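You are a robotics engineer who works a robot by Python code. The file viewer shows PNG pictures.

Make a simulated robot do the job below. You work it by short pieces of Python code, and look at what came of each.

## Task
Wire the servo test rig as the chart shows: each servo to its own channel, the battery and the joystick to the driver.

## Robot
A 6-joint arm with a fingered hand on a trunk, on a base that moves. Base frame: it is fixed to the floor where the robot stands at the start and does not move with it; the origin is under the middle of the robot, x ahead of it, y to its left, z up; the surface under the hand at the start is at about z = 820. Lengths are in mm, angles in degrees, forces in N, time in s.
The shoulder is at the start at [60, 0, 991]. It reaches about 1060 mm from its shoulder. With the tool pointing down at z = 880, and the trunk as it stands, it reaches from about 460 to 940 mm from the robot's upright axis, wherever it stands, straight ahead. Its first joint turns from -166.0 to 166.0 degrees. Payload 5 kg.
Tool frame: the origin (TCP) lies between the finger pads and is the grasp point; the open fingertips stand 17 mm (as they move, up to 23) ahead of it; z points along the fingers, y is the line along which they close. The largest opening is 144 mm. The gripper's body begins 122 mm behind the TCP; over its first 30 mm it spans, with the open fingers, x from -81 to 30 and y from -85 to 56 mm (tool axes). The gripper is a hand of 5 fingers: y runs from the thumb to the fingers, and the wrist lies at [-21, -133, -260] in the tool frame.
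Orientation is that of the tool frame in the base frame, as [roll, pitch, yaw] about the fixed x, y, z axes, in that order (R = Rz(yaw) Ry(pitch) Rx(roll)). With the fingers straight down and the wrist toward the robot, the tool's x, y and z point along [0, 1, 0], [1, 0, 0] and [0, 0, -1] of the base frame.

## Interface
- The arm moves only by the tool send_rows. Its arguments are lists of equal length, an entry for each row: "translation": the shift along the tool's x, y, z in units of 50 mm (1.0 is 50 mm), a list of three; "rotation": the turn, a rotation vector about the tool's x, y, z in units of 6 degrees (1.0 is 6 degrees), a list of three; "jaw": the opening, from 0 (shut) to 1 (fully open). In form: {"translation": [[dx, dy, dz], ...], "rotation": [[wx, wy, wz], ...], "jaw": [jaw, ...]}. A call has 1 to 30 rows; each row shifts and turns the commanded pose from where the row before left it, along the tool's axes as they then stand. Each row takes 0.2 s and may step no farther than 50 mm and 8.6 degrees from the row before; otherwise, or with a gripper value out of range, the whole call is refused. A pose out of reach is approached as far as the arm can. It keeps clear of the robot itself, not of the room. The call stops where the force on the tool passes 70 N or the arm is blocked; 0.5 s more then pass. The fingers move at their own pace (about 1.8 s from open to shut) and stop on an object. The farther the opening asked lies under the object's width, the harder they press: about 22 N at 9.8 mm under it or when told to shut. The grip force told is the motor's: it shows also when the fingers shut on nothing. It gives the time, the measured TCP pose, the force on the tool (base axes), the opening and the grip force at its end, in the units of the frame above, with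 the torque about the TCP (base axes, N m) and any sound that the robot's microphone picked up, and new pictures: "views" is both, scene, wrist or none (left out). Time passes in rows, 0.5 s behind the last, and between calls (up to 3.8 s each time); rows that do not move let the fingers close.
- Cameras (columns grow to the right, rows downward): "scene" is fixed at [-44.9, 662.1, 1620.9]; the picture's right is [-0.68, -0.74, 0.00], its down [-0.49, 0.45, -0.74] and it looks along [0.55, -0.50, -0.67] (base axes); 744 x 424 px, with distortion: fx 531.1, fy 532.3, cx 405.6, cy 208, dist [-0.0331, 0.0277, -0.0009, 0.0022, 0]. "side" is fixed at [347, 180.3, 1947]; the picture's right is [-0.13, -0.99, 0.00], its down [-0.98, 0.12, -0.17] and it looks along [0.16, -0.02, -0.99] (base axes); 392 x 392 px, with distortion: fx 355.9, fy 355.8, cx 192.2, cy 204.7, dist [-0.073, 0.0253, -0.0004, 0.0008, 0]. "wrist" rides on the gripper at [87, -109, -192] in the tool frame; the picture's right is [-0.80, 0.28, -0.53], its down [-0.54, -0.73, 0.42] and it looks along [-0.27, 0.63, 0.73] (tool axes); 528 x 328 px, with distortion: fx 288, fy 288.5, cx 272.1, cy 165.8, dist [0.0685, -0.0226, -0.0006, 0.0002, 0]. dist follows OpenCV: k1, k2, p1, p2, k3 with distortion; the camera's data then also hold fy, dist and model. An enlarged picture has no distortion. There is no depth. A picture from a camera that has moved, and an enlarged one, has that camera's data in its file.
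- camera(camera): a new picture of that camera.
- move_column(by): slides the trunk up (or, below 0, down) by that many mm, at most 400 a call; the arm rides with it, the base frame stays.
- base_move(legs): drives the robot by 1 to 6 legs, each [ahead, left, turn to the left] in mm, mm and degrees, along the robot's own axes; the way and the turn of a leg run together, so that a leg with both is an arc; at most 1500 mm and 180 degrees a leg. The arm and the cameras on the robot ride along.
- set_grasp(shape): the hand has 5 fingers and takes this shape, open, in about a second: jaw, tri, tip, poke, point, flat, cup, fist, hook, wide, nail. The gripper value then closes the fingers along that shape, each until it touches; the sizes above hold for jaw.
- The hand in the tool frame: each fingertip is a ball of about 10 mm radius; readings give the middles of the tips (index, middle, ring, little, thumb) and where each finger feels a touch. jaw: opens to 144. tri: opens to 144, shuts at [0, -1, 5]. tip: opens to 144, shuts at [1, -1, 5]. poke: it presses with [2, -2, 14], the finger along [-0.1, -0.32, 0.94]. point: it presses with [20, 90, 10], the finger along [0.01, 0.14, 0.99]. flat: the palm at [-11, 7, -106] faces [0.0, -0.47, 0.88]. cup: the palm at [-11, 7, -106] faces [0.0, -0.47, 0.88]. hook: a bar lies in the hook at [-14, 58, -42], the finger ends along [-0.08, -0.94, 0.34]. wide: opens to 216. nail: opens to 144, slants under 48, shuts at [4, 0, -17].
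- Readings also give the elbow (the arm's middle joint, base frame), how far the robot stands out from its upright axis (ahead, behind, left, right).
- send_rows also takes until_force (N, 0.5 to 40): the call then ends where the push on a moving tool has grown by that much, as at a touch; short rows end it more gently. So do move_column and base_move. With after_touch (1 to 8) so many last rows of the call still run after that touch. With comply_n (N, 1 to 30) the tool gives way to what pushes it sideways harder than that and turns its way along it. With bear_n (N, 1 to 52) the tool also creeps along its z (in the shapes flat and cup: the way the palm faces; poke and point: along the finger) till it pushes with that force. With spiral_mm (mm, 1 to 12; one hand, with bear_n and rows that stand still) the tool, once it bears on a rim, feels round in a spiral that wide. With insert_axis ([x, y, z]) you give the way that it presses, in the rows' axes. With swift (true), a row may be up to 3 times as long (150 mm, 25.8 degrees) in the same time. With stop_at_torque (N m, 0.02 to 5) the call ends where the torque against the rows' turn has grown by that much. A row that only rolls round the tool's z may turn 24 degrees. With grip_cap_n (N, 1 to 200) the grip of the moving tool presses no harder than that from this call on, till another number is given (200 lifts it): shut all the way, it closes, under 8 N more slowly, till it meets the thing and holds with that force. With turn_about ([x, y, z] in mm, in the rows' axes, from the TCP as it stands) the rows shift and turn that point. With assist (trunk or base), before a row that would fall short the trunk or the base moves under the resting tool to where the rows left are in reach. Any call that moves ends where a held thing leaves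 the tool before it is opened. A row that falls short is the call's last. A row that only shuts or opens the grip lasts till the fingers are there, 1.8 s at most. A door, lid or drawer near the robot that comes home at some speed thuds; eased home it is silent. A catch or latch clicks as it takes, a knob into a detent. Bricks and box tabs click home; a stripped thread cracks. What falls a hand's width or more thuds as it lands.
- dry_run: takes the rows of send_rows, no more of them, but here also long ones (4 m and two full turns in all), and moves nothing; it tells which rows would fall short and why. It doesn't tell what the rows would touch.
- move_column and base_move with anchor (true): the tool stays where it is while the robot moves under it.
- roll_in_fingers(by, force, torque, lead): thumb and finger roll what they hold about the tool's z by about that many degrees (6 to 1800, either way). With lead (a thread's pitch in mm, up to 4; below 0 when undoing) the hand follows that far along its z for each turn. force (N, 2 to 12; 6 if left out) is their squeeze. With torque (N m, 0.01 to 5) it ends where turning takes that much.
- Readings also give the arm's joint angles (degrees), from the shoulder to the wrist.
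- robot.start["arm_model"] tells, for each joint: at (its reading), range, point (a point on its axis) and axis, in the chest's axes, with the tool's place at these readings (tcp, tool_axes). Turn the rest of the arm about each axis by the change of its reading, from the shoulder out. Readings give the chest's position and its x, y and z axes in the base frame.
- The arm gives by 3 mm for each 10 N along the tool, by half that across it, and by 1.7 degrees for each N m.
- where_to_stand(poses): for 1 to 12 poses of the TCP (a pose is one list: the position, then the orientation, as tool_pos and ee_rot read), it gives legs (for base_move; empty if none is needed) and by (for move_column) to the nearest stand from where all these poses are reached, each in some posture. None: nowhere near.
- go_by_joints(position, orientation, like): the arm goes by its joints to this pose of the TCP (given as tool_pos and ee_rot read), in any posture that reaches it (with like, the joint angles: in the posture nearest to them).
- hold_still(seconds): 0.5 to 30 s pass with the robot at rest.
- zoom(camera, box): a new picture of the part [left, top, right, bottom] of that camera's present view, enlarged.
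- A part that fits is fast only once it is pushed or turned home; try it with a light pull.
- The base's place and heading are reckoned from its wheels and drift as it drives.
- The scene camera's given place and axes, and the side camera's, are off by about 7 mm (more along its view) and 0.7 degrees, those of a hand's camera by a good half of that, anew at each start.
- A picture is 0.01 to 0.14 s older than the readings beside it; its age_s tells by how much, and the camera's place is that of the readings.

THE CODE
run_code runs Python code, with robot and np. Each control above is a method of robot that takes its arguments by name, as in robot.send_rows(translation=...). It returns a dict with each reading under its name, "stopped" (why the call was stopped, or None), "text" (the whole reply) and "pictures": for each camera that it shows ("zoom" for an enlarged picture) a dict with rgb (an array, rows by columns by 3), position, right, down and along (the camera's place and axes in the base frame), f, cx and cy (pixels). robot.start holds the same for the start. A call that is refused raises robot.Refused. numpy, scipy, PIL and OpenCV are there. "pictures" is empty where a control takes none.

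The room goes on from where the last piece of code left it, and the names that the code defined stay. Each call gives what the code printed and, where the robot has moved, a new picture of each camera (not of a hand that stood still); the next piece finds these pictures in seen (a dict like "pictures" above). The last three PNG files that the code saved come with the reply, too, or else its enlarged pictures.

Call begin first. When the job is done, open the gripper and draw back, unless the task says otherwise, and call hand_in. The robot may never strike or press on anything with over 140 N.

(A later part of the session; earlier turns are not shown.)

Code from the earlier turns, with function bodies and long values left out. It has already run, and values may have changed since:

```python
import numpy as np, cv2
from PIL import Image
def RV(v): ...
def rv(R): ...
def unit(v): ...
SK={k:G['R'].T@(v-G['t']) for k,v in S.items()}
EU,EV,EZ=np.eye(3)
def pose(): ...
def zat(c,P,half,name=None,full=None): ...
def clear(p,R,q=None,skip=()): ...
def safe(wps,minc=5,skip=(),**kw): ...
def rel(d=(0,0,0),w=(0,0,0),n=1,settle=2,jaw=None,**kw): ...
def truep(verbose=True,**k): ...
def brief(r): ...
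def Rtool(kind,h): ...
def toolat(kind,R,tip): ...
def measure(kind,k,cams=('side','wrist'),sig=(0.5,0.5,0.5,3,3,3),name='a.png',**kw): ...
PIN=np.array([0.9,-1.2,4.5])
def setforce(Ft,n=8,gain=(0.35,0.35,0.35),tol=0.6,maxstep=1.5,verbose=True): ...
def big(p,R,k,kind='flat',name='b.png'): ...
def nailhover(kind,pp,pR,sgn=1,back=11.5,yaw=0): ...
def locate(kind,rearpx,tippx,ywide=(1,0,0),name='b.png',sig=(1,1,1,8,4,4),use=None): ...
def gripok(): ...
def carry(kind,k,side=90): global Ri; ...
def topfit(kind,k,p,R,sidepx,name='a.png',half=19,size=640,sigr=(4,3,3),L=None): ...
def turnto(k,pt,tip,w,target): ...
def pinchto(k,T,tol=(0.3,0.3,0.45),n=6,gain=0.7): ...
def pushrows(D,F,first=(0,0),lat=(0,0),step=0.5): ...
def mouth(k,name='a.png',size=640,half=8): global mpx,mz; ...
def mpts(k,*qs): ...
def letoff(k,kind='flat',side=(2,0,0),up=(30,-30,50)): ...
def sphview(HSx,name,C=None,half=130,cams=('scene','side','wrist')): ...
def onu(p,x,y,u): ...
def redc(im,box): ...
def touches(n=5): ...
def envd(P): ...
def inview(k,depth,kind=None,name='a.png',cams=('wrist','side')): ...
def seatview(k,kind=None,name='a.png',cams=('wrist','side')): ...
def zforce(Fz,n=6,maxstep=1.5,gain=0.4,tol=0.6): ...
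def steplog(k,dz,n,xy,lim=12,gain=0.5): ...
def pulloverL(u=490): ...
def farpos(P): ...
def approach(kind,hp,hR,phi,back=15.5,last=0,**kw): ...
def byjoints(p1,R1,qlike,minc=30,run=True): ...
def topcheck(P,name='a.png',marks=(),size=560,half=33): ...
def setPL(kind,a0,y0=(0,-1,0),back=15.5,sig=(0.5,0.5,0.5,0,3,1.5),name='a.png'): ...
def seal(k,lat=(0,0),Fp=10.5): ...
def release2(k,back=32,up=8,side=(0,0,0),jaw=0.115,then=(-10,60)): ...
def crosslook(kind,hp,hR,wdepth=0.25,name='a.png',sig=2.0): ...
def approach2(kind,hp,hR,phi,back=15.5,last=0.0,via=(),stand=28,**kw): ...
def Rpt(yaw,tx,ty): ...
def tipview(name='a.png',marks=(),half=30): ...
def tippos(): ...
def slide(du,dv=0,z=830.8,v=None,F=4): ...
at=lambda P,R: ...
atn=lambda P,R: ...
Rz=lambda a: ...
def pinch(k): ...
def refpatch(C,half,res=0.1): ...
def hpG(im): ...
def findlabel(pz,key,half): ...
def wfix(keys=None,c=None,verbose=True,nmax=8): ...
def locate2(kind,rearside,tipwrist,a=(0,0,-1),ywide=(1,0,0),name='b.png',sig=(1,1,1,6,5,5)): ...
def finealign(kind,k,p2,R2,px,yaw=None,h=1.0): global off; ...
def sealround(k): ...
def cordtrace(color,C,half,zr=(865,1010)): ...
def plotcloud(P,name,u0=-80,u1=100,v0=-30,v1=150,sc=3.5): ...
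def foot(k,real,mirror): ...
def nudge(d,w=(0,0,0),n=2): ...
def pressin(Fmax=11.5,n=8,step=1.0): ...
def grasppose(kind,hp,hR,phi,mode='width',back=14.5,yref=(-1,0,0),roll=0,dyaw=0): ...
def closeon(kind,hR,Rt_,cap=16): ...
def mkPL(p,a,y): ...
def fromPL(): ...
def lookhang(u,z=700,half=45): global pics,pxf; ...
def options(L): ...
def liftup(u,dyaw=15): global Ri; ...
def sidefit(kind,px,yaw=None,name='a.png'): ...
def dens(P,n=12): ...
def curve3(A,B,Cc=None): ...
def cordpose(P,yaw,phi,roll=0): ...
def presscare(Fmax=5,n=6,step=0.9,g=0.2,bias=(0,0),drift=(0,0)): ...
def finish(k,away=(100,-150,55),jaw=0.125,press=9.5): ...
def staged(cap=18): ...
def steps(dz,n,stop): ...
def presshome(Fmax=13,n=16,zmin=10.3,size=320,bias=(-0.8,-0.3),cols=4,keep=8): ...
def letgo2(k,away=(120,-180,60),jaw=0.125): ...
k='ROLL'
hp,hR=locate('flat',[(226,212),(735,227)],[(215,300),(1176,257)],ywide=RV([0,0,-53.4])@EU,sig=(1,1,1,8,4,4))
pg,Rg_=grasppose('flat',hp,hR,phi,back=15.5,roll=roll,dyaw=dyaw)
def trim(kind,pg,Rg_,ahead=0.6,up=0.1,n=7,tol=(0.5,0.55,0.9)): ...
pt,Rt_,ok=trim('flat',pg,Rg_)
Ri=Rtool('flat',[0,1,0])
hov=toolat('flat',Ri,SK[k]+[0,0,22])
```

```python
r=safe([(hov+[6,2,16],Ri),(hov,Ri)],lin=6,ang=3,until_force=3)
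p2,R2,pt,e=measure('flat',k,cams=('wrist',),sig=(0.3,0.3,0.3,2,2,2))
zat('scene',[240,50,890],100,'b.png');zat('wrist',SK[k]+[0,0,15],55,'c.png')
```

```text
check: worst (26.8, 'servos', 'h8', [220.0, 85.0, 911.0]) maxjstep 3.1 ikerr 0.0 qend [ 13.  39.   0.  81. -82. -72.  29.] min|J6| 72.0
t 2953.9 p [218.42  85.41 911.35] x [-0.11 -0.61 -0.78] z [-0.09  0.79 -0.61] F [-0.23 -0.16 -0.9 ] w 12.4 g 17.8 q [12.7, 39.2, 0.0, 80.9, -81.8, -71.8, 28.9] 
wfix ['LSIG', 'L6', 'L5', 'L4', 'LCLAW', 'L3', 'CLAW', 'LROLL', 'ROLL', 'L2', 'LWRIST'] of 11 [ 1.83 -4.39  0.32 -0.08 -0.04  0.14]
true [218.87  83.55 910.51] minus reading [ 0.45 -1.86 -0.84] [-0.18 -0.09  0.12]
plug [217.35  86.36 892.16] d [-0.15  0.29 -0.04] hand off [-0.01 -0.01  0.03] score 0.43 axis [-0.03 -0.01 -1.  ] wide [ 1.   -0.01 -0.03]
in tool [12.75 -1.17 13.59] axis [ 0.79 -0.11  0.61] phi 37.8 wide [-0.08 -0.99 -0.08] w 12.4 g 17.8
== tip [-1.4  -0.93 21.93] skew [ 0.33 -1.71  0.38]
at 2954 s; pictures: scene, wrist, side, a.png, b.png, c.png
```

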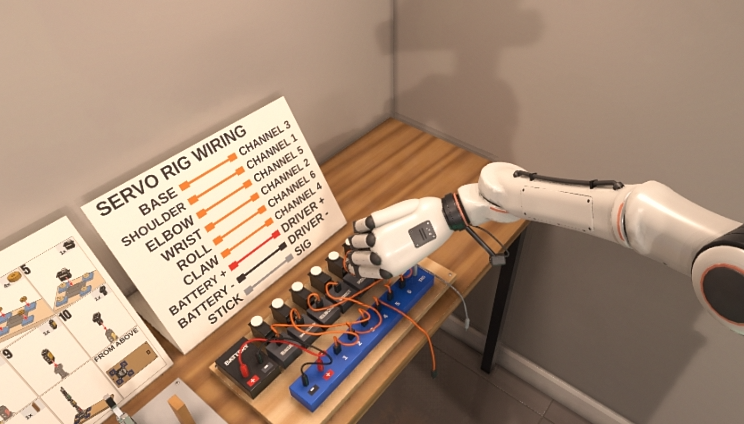

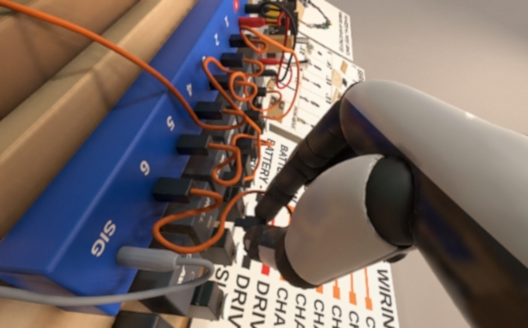

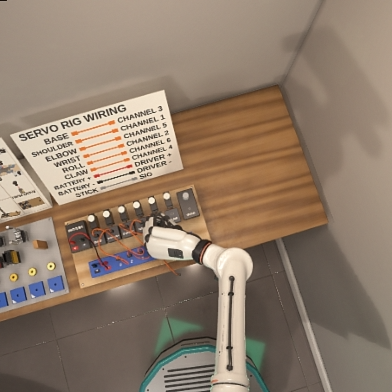

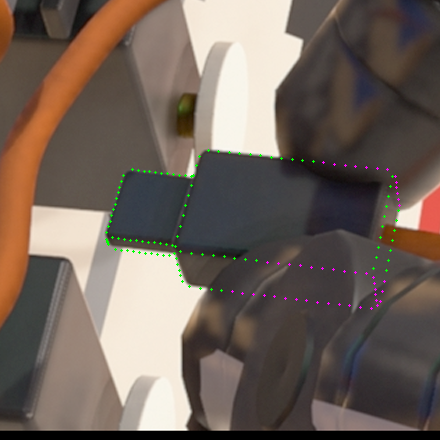

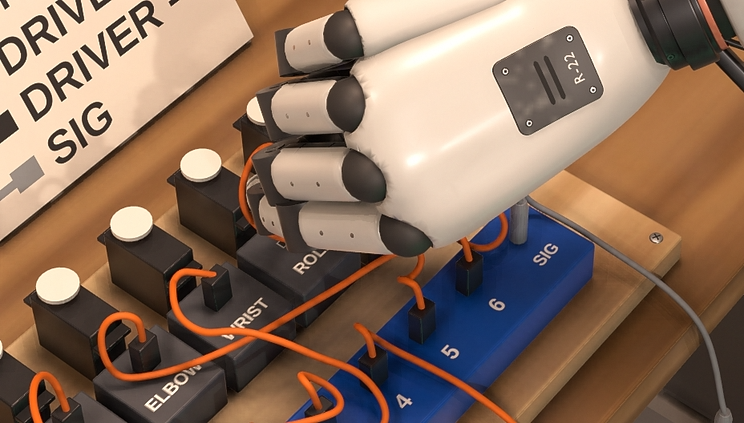

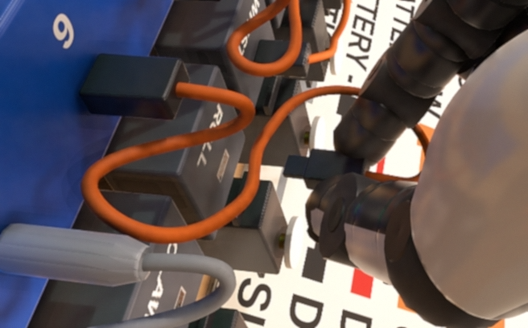

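```python
p,R=pose();print(clear(p-e+[0,0,-12],R)[:4])
off=pinch(k)-e;print(off)
r=rel(-e+[0,0,3.5],n=8,settle=0,until_force=2.5);brief(r)
p2,R2,pt,e=measure('flat',k,cams=('wrist',),sig=(0.3,0.3,0.3,2,2,2));off2=pinch(k)-e;print(off2)
off=(off+off2)/2
pinchto(k,off+[0,0,0.9]);inview(k,-0.9,name='b.png');mouth(k,'c.png');print(pinch(k)-off)
```

```text
[(-0.6, 'blocks', 'h8'), (5.2, 'plugWRIST', 'h2'), (13.8, 'servos', 'h8'), (14.4, 'plugSIG', 'h12')]
[ 2.43  0.22 22.53]
z 893.5 p [220.36  84.87] F [ 0.38 -0.17  0.3 ] w 12.4 g 18.2 touch [[1.0, 6.8, 3.4], None, None, None, [0.9, -5.2, 4.1]] | None | []
wfix ['LSIG', 'L6', 'L5', 'L4', 'CLAW', 'L3', 'LROLL', 'ROLL', 'L2', 'LWRIST'] of 11 [ 0.64 -3.17 -1.05 -0.08 -0.04  0.29]
true [220.77  83.89 891.45] minus reading [ 0.41 -0.98 -2.  ] [-0.14 -0.22  0.08]
plug [219.02  86.5  873.03] d [-0.25 -0.19 -0.03] hand off [ 0.01 -0.12  0.07] score 0.23 axis [-0.05 -0.02 -1.  ] wide [ 1.    0.02 -0.05]
in tool [12.89 -0.92 13.62] axis [ 0.8 -0.1  0.6] phi 36.9 wide [-0.09 -1.   -0.05] w 12.4 g 18.2
== tip [ 0.14 -0.91  2.82] skew [ 1.23 -2.65 -1.25]
[ 2.79  0.54 22.59]
pinchto [[2.93, -0.37, 25.41], [2.85, -0.73, 24.07], [2.14, 1.1, 23.45], [2.12, 0.74, 23.34], [2.8, 0.81, 24.31], [3.29, 0.57, 22.95]]
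pinch rel socket [ 2.03  0.23 24.24] n 10
[-0.58 -0.15  1.68]
at 2961 s; pictures: scene, wrist, side, a.png, b.png, c.png
```

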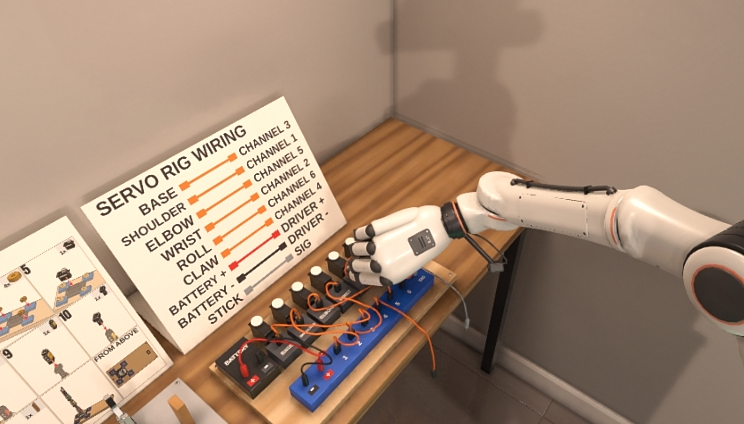

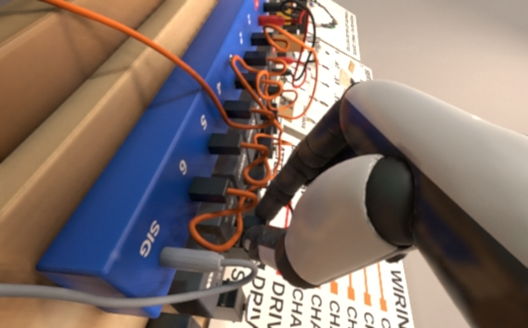

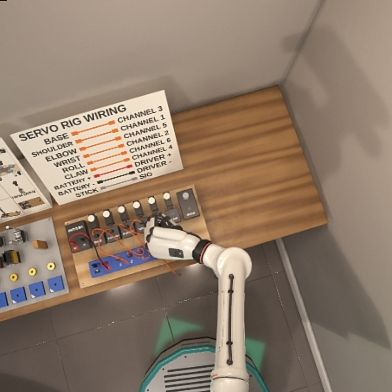

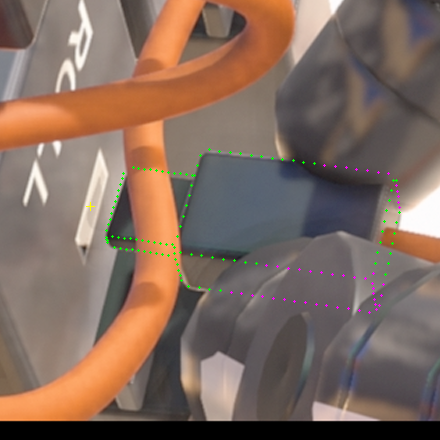

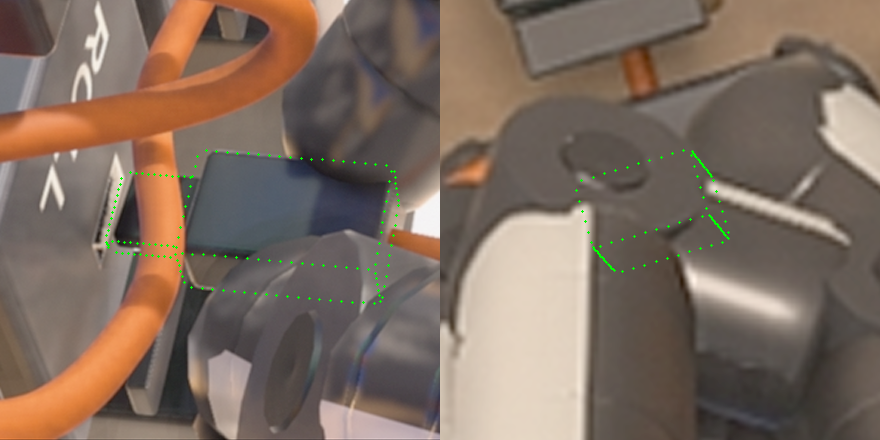

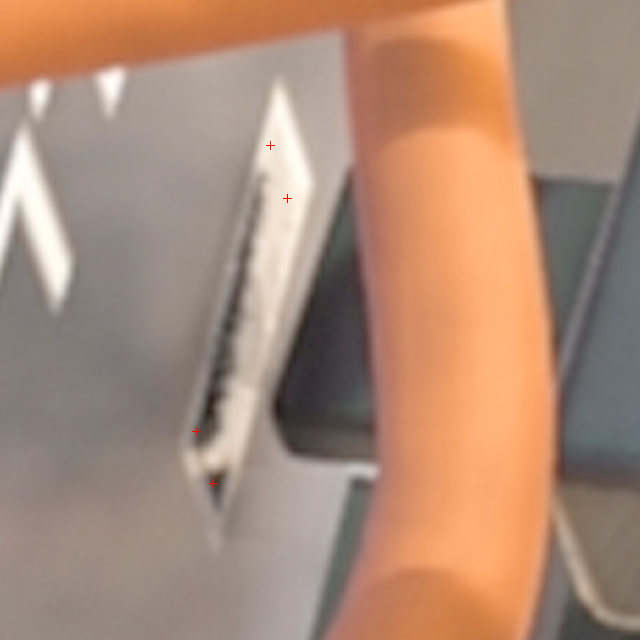

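```python
w=np.array([0.6,-1.8,0]);pt,Rt_,cw=truep(verbose=False);tip=pt+Rt_@PIN-off
off=RV(w)@off;turnto(k,pt,tip,w,[0,0,2.0])
pinchto(k,off+[0,0,0.9],n=7);inview(k,-0.9,name='b.png');mouth(k,'c.png');print(pinch(k)-off)
```

```text
pinchto [[0.64, 0.64, 23.64], [2.23, 0.01, 23.76], [1.71, 0.33, 23.77]]
pinch rel socket [ 1.71  0.33 23.77] n 10
[-0.19  0.18  1.14]
at 2963 s; pictures: scene, wrist, side, b.png, c.png
```

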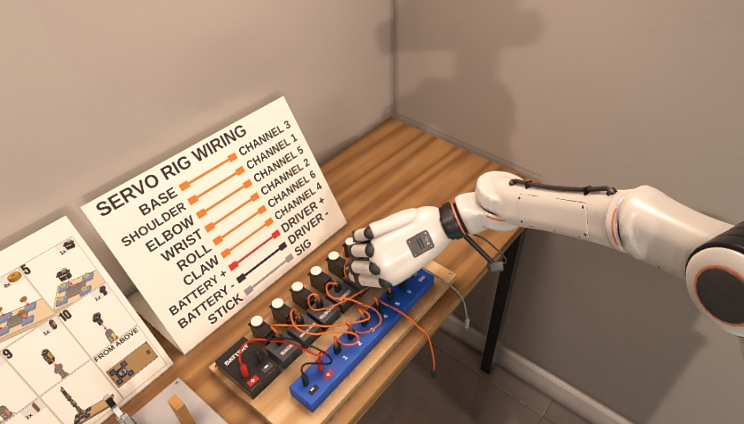

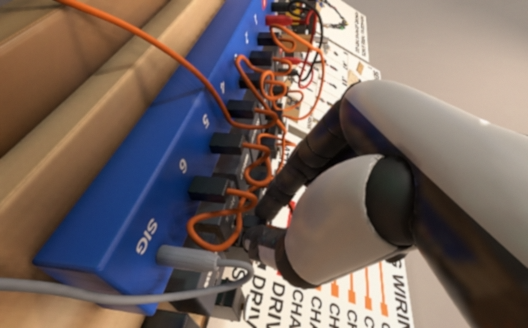

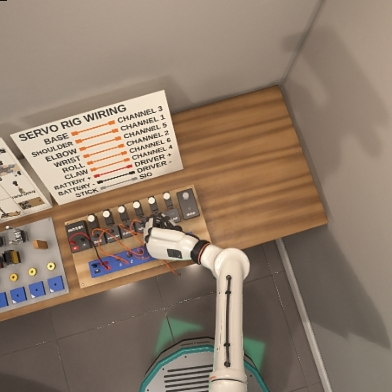

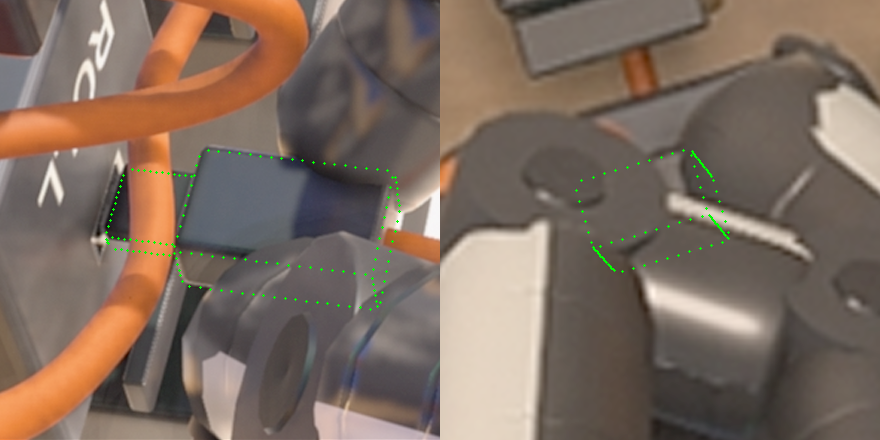

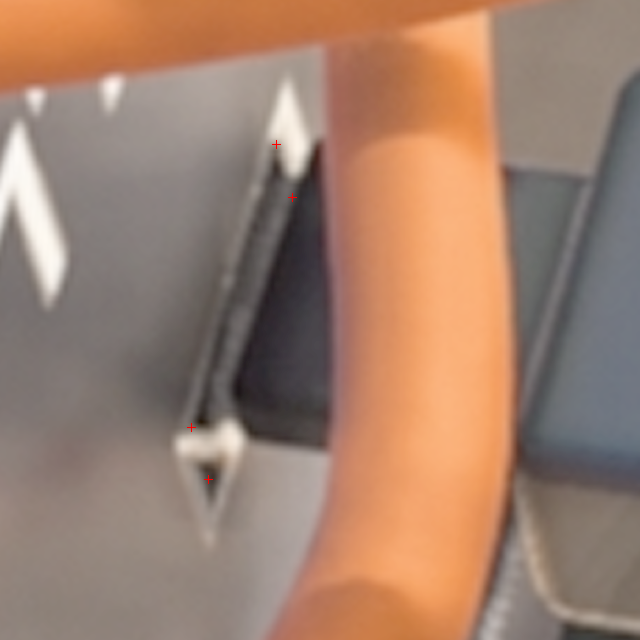

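```python
off=off+[1.3,-1.0,0.6]
w=np.array([-2.0,0,0]);pt,Rt_,cw=truep(verbose=False);tip=pt+Rt_@PIN-off
off=RV(w)@off;turnto(k,pt,tip,w,[0,0,1.8])
pinchto(k,off+[0,0,0.7],n=7,tol=(0.3,0.3,0.35));inview(k,-0.7,name='b.png');mouth(k,'c.png');print(pinch(k)-off)
```

```text
pinchto [[3.35, -0.75, 24.44], [3.74, -0.23, 23.65], [3.75, -0.31, 23.63], [3.67, 0.76, 24.55], [3.42, -0.11, 24.34], [3.23, -0.55, 24.28], [3.25, -0.51, 24.36]]
pinch rel socket [ 3.24 -0.52 24.32] n 9
[ 0.04 -0.47  1.07]
at 2969 s; pictures: scene, wrist, side, b.png, c.png
```

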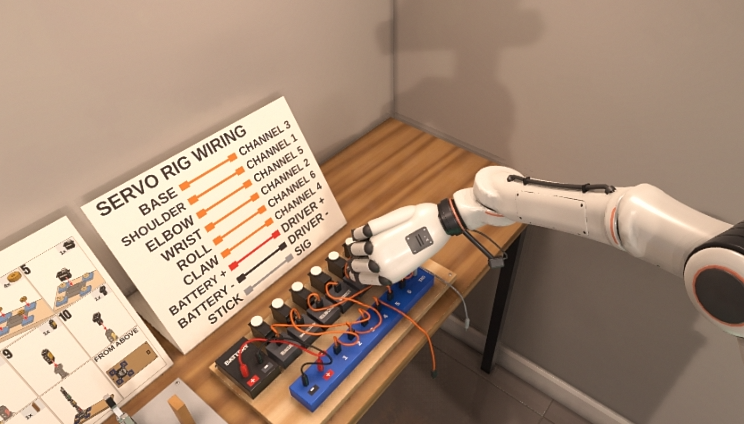

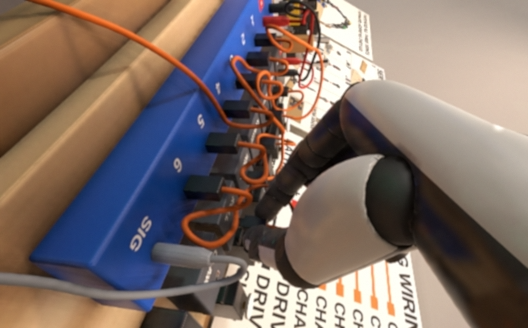

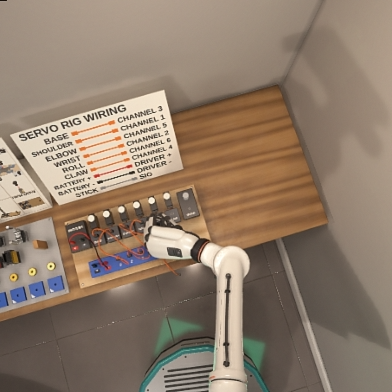

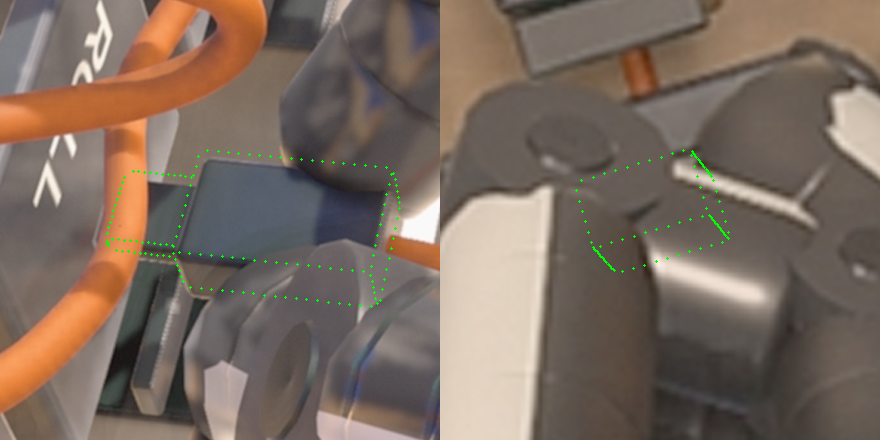

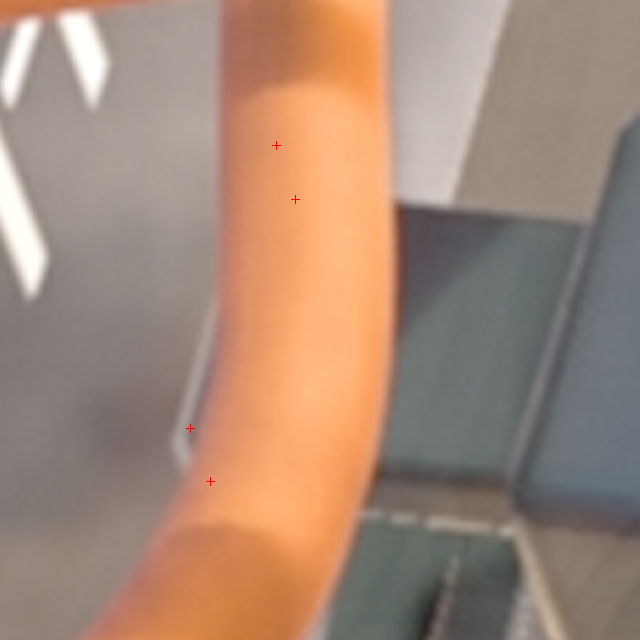

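```python
h,F=pushrows(7,3.0,first=(-0.8,0.2));print(pinch(k)-off);mouth(k,'c.png');inview(k,2,name='b.png')
```

```text
push stopped in row 10: t [] [-1.1  -0.35  1.57]
[-0.11  0.09 -2.23]
pinch rel socket [ 3.09  0.04 21.02] n 9
at 2972 s; pictures: scene, wrist, side, c.png, b.png
```

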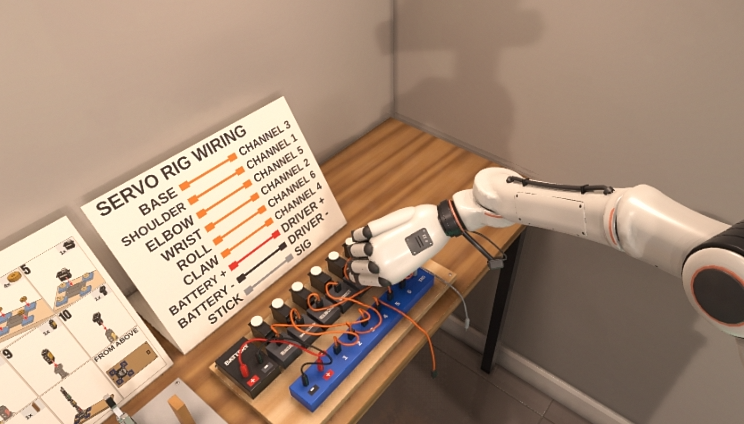

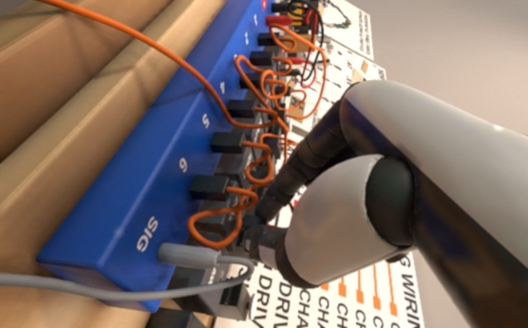

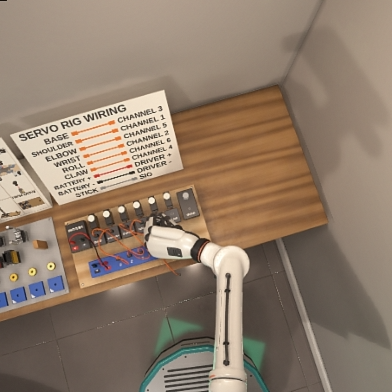

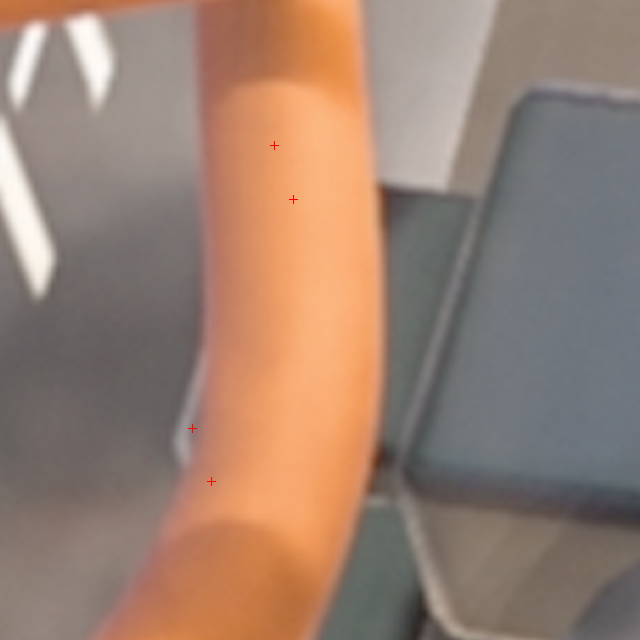

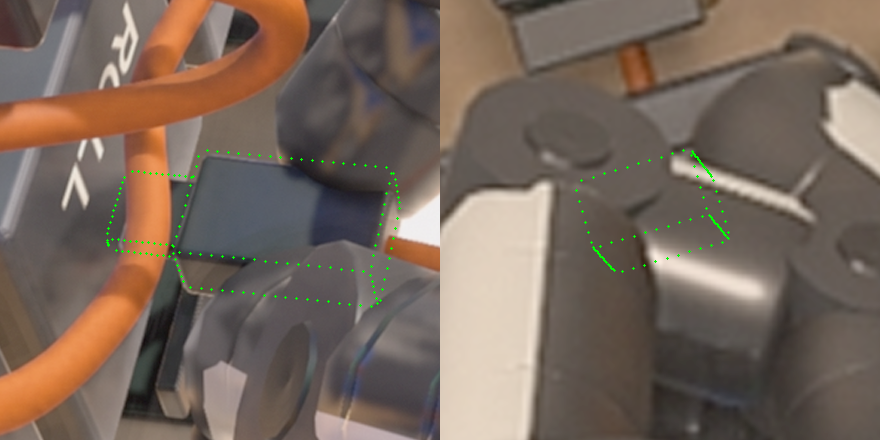

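```python
rel([-0.7,0,0],n=2)
H=presscare(Fmax=6.5,n=8,step=1.0,bias=(-0.4,-0.2));print(pinch(k));touches(2);inview(k,4,name='b.png');mouth(k,'c.png')
```

```text
presscare [[0.3, -0.7, 0.8, 12.0, 1.0], [0.6, -0.6, 2.1, 12.0, 1.0], [-0.0, -0.6, 4.5, 12.0, 1.0], [-0.5, -0.6, 4.9, 12.0, 1.0], [-0.5, -0.5, 5.6, 12.0, 1.0], [-1.2, -0.9, 6.4, 12.0, 1.0], [-0.6, -0.7, 7.1, 12.0, 1.0]] []
[ 1.98  0.35 18.64]
touch idx [0.65 6.9  4.1 ] thumb [ 0.25 -4.65  4.15] centres [ 1.  14.1  5.1] [ -1.4 -13.5   3.3] mid [0.45 1.12 4.12]
pinch rel socket [ 1.98  0.35 18.61] n 10
at 2981 s; pictures: scene, wrist, side, b.png, c.png
```

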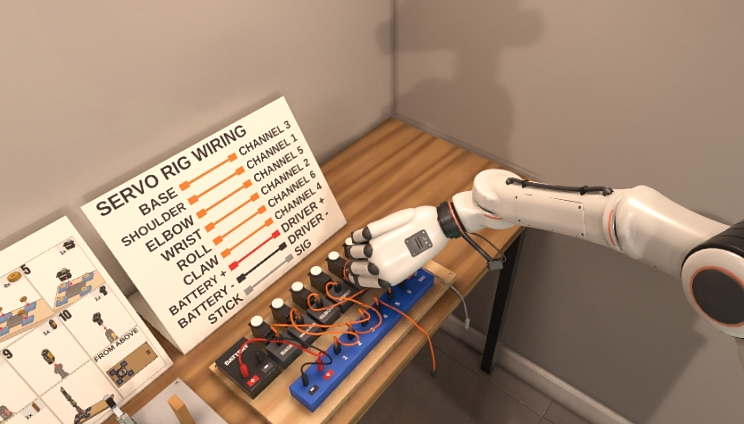

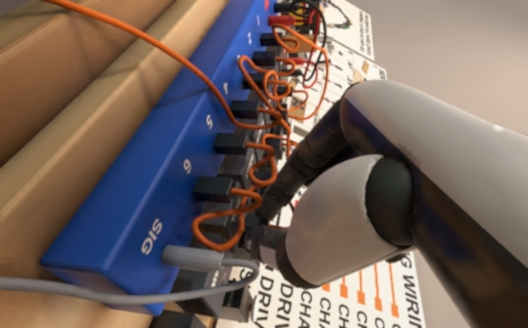

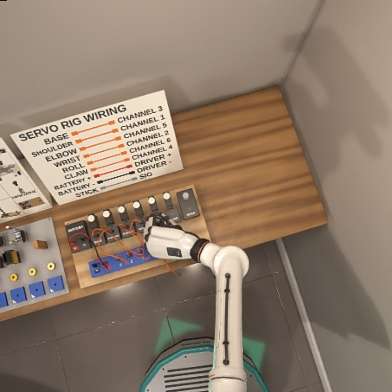

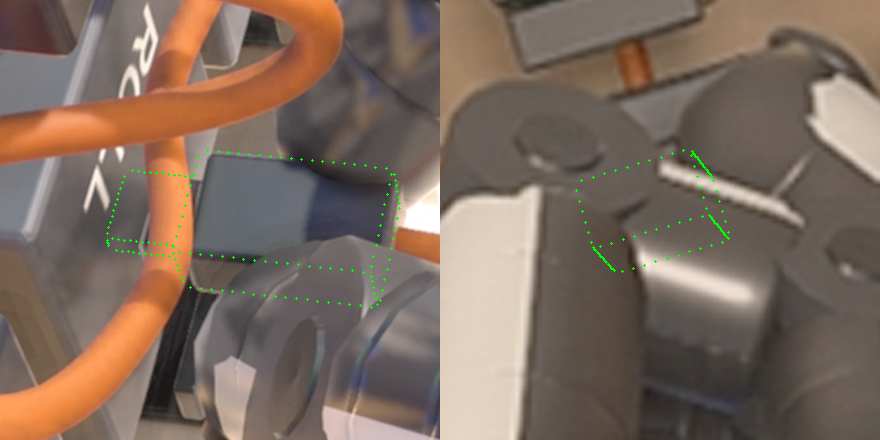

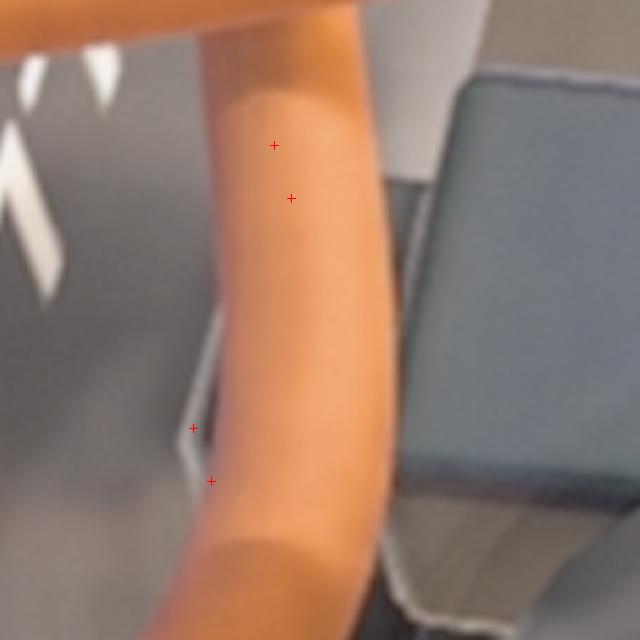

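```python
rel([0.1,-0.7,0],n=2)
H=presscare(Fmax=11.5,n=10,step=1.0,bias=(-0.8,-0.3));print(pinch(k));touches(2);inview(k,7.8,name='b.png');mouth(k,'c.png')
```

```text
presscare [[-0.6, -0.5, 6.9, 12.0, 1.0], [-1.4, -0.3, 8.2, 12.0, 1.0], [-1.4, -0.7, 8.6, 11.9, 1.0], [-1.8, -0.9, 10.0, 11.9, 1.0], [-0.6, -1.2, 7.0, 11.9, 1.0]] ['heard: snap']
[ 1.82 -0.63 13.63]
touch idx [0.95 6.45 4.  ] thumb [-1.35 -5.1   4.15] centres [ 1.  14.1  5.1] [ -1.6 -12.5   3.3] mid [-0.2   0.67  4.08]
pinch rel socket [ 1.81 -0.63 13.62] n 9
at 2988 s; pictures: scene, wrist, side, b.png, c.png
```

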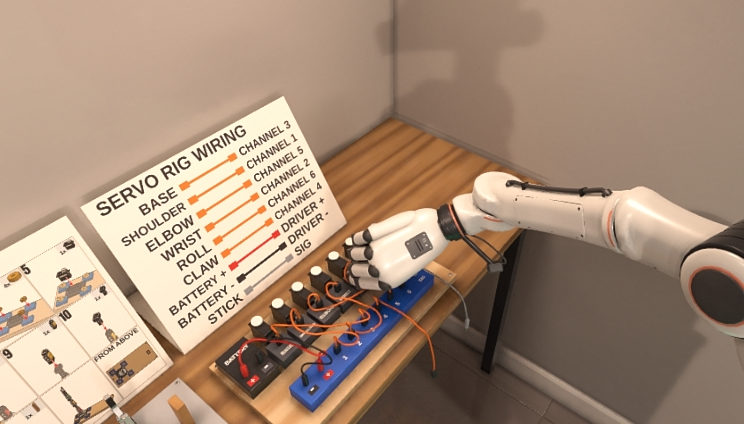

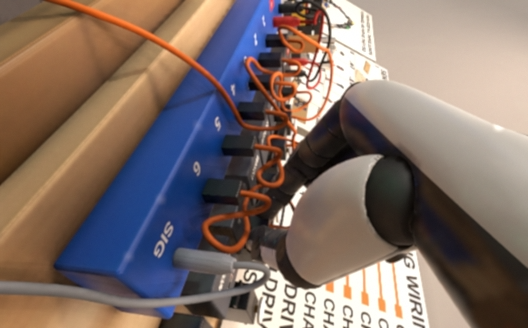

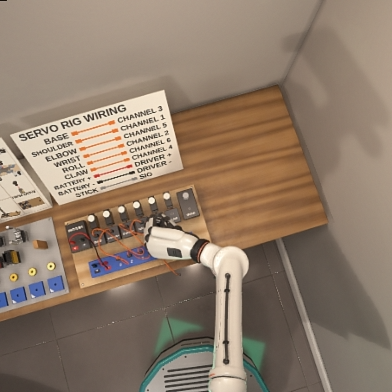

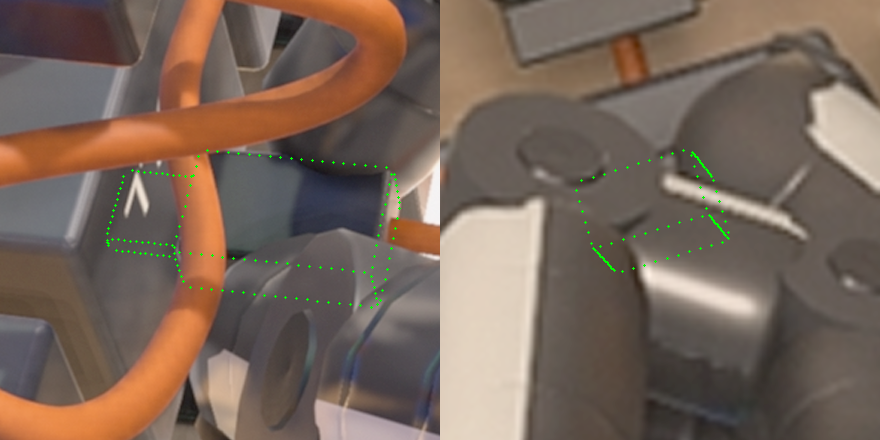

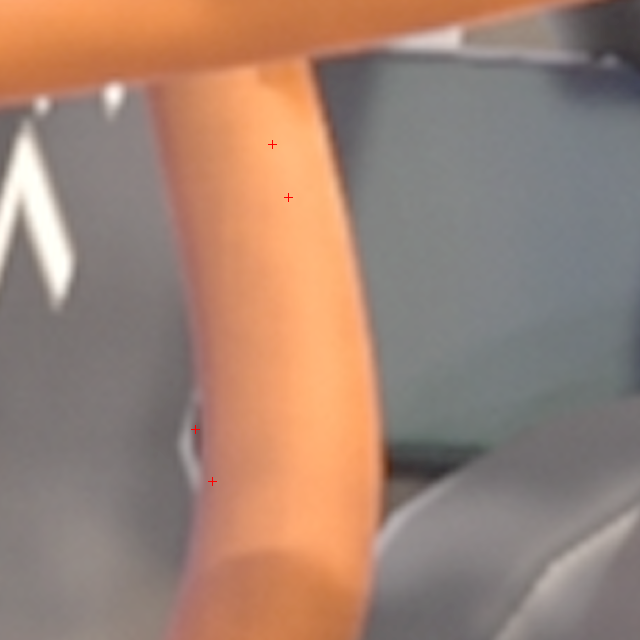

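```python
presshome(Fmax=11.5,n=8,zmin=10.6)
inview(k,7.8,name='a.png',cams=('wrist',));A=[np.array(Image.open('a.png'))]
steps(1.4,10,lambda F:F[2]<1.0);z0=pinch(k)[2]
inview(k,7.8,name='a.png',cams=('wrist',));A.append(np.array(Image.open('a.png')))
H=steps(0.5,8,lambda F:F[2]<-2.5 or pinch(k)[2]>z0+2.2)
inview(k,7.8,name='a.png',cams=('wrist',));A.append(np.array(Image.open('a.png')))
Image.fromarray(np.hstack(A)).save('a.png');mouth(k,'b.png')
```

```text
0 [-0.1 -0.6  6.6] [ 1.6 -1.1 13.4] [1.0, 14.1, 5.1] [-1.6, -12.5, 3.3] []
1 [-1.3 -0.9  8.5] [ 1.8 -1.  13.1] [1.0, 14.1, 5.1] [-1.6, -12.5, 3.3] []
2 [-0.4 -1.1 10.4] [ 1.8 -1.3 12.6] [1.0, 14.1, 5.1] [-1.6, -12.5, 3.3] []
3 [-1.  -0.8 10.5] [ 2.1 -1.2 12.4] [1.0, 14.1, 5.1] [-1.6, -12.5, 3.3] []
4 [-1.5 -1.4 11.9] [ 2.5 -1.2 11.7] [1.0, 14.1, 5.1] [-3.3, -12.7, 2.5] []
pinch rel socket [ 2.47 -1.22 11.7 ] n 7
0 [-1.5 -0.9  9. ] [ 2.6 -1.2 11.9] [1.0, 14.1, 5.1] [-3.3, -12.7, 2.5] []
1 [-1.4 -0.9  7.7] [ 2.7 -1.1 12.1] [1.0, 14.1, 5.1] [-1.7, -13.1, 3.0] []
2 [-0.7 -0.6  5.4] [ 2.6 -1.3 12.4] [1.0, 14.1, 5.1] [-1.7, -13.1, 3.0] []
3 [ 0.9 -0.5  2.2] [ 2.3 -1.2 12.9] [1.0, 14.1, 5.1] [-1.7, -13.1, 3.0] []
4 [ 1.8 -0.1  1.1] [ 2.  -1.  13.1] [1.0, 14.1, 5.1] [-1.7, -13.1, 3.0] []
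5 [ 0.2 -0.1 -1. ] [ 2.4 -0.9 13.5] [1.0, 14.1, 5.1] [-1.0, -13.2, 3.2] []
pinch rel socket [ 2.37 -0.87 13.5 ] n 8
0 [-0.1  0.4 -3.6] [ 2.6 -0.7 14. ] [1.0, 14.1, 5.1] [-1.0, -13.2, 3.2] []
pinch rel socket [ 2.59 -0.66 13.99] n 9
at 3003 s; pictures: scene, wrist, side, c.png, a.png, b.png
```

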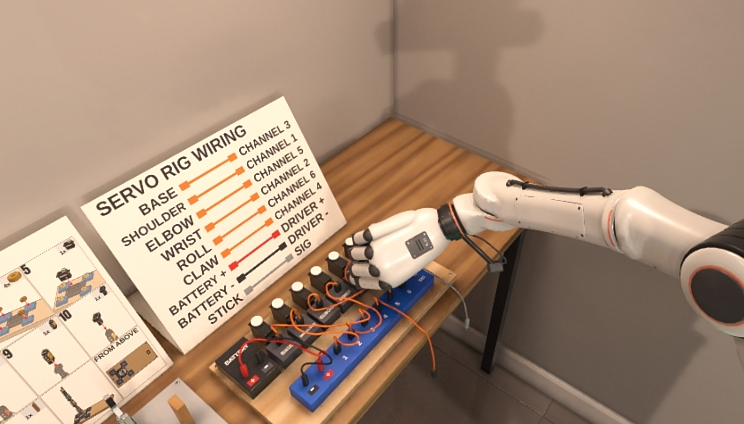

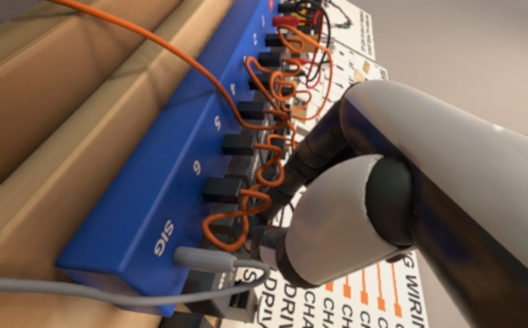

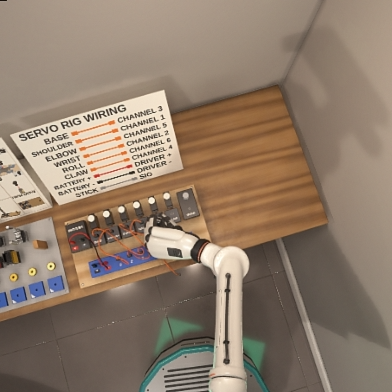

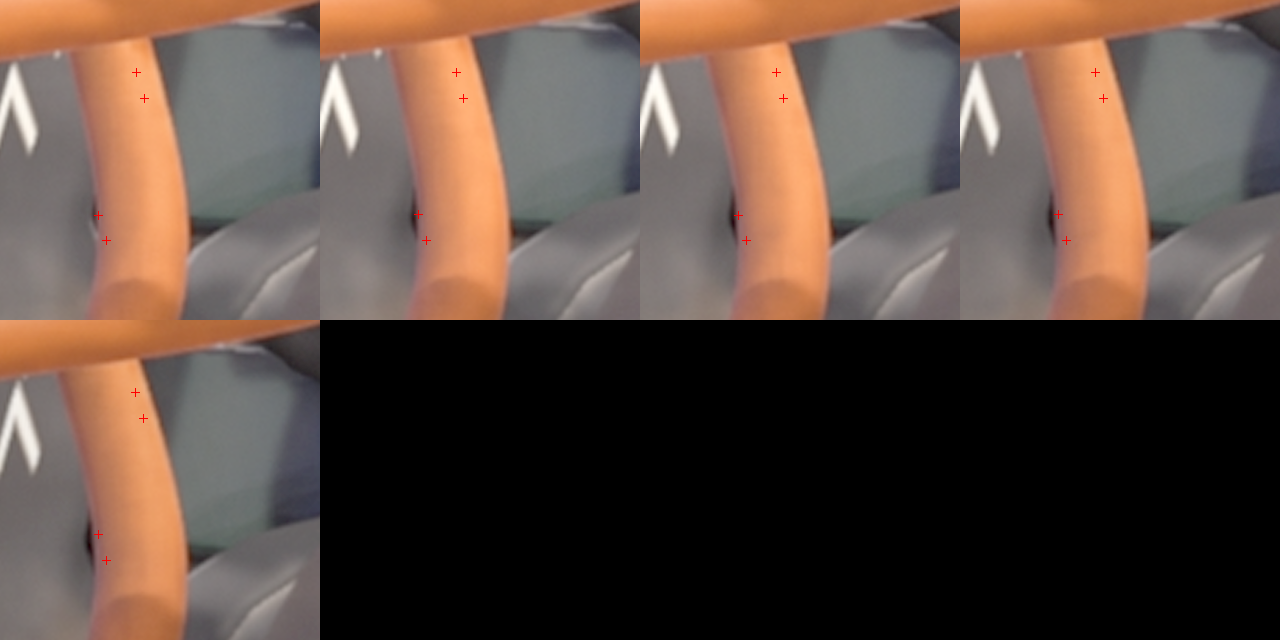

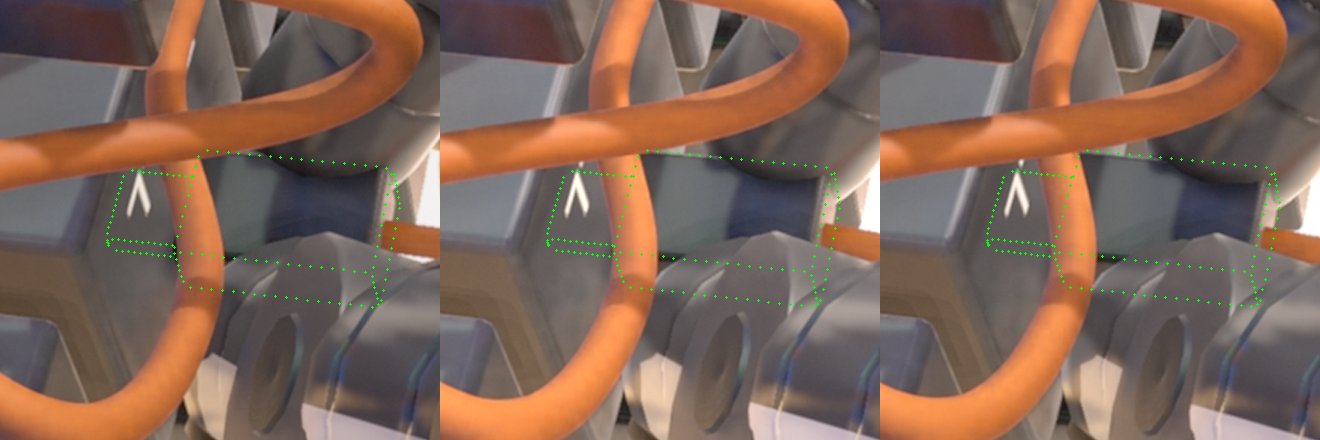

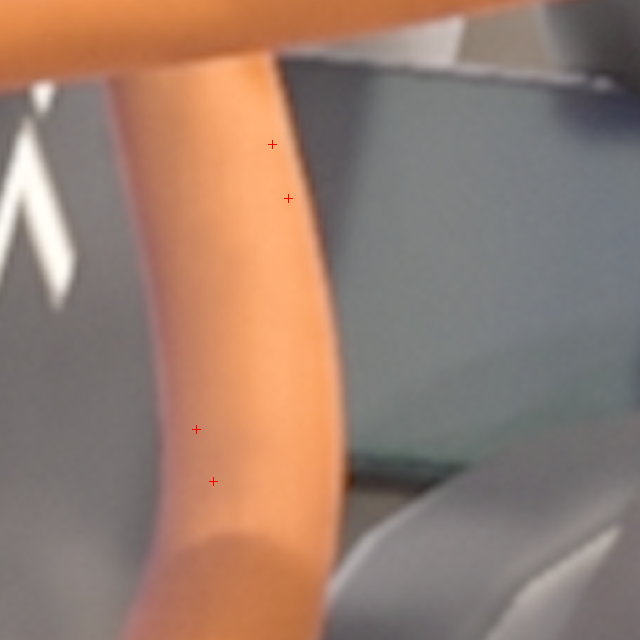

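```python
zforce(7,maxstep=2.0,n=5,tol=1.5)
letgo2(k,away=(50,-185,60))
```

```text
zforce 7 [[0.1, 0.2, -4.0], [0.5, 0.4, -0.3], [0.6, 0.3, 3.2], [-0.0, 0.8, 5.1], [-0.0, 0.1, 7.0]] []
zforce 3 [[0.1, 0.3, 7.1], [0.9, -0.5, 4.8], [-0.5, -0.2, 3.0]] []
z 879.3 p [219.42  84.73] F [ 0.2   0.57 -0.1 ] w 19.3 g 0.1 touch None | None | ['mean force: [0.2, -0.2, 0.51]']
z 883.7 p [219.08  85.09] F [-1.4  -0.47 -0.6 ] w 18.8 g 0.1 touch None | None | []
z 902.2 p [221.43  68.05] F [ 0.15 -0.33  0.1 ] w 18.8 g 0.1 touch None | None | []
z 960.1 p [222.65  53.33] F [ 0.22  0.67 -0.5 ] w 18.8 g 0.0 touch None | None | []
check: worst (87.3, 'plugSIG', 'h10', [226.0, 47.0, 978.0]) maxjstep 4.3 ikerr 0.0 qend [ 28.   7.   0. 109. -86. -89.  35.] min|J6| 74.0
t 3027.8 p [ 275.81 -129.72 1020.55] x [-0.09 -0.63 -0.77] z [-0.07  0.77 -0.63] F [-0.4  -0.54  0.4 ] w 18.8 g 0.1 q [28.4, 7.9, 0.0, 108.6, -85.5, -88.6, 35.0]
at 3028 s; pictures: scene, wrist, side, c.png, b.png, a.png
```

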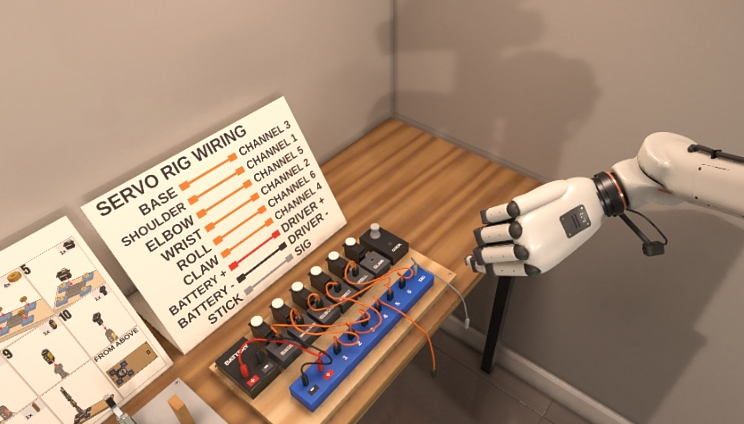

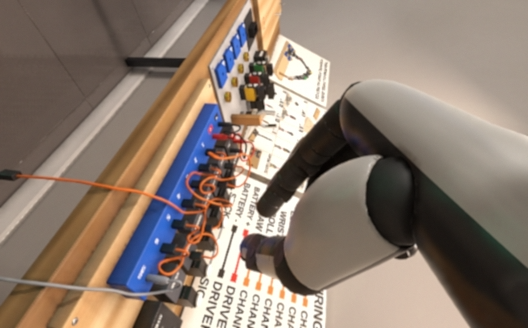

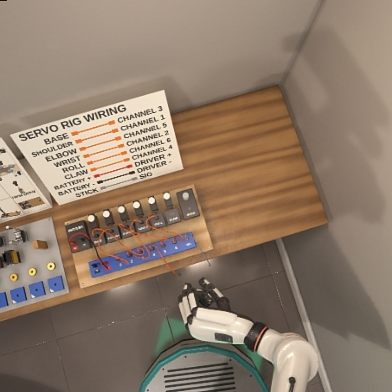

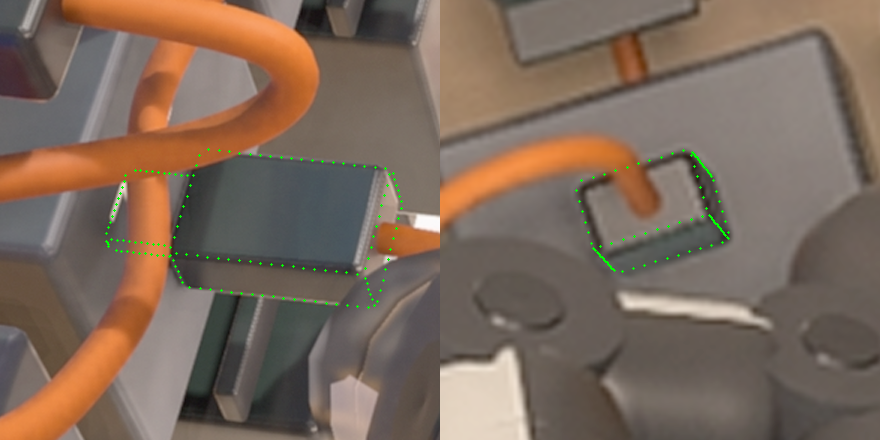

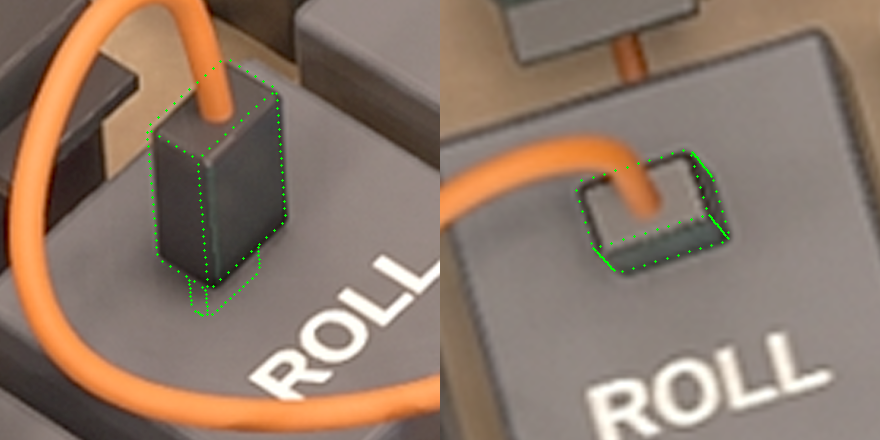

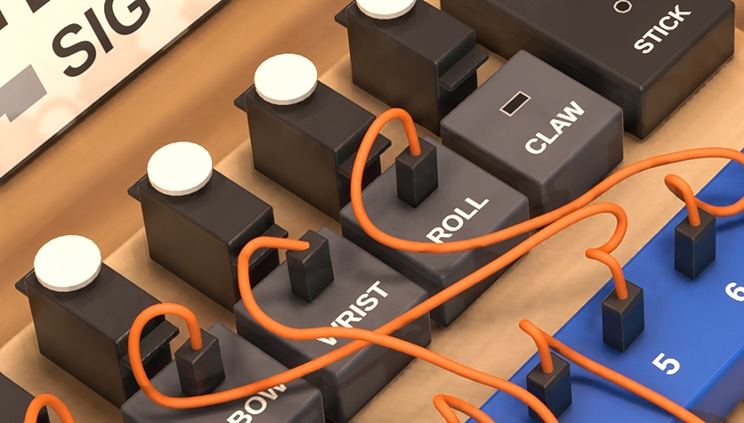

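```python
seatview('WRIST',cams=('scene','side'),name='b.png');seatview('ELBOW',cams=('scene','side'),name='c.png');zat('wrist',SK['WRIST']+[0,0,10],25,'a.png')
```

```text
at 3028 s; pictures: b.png, c.png, a.png
```

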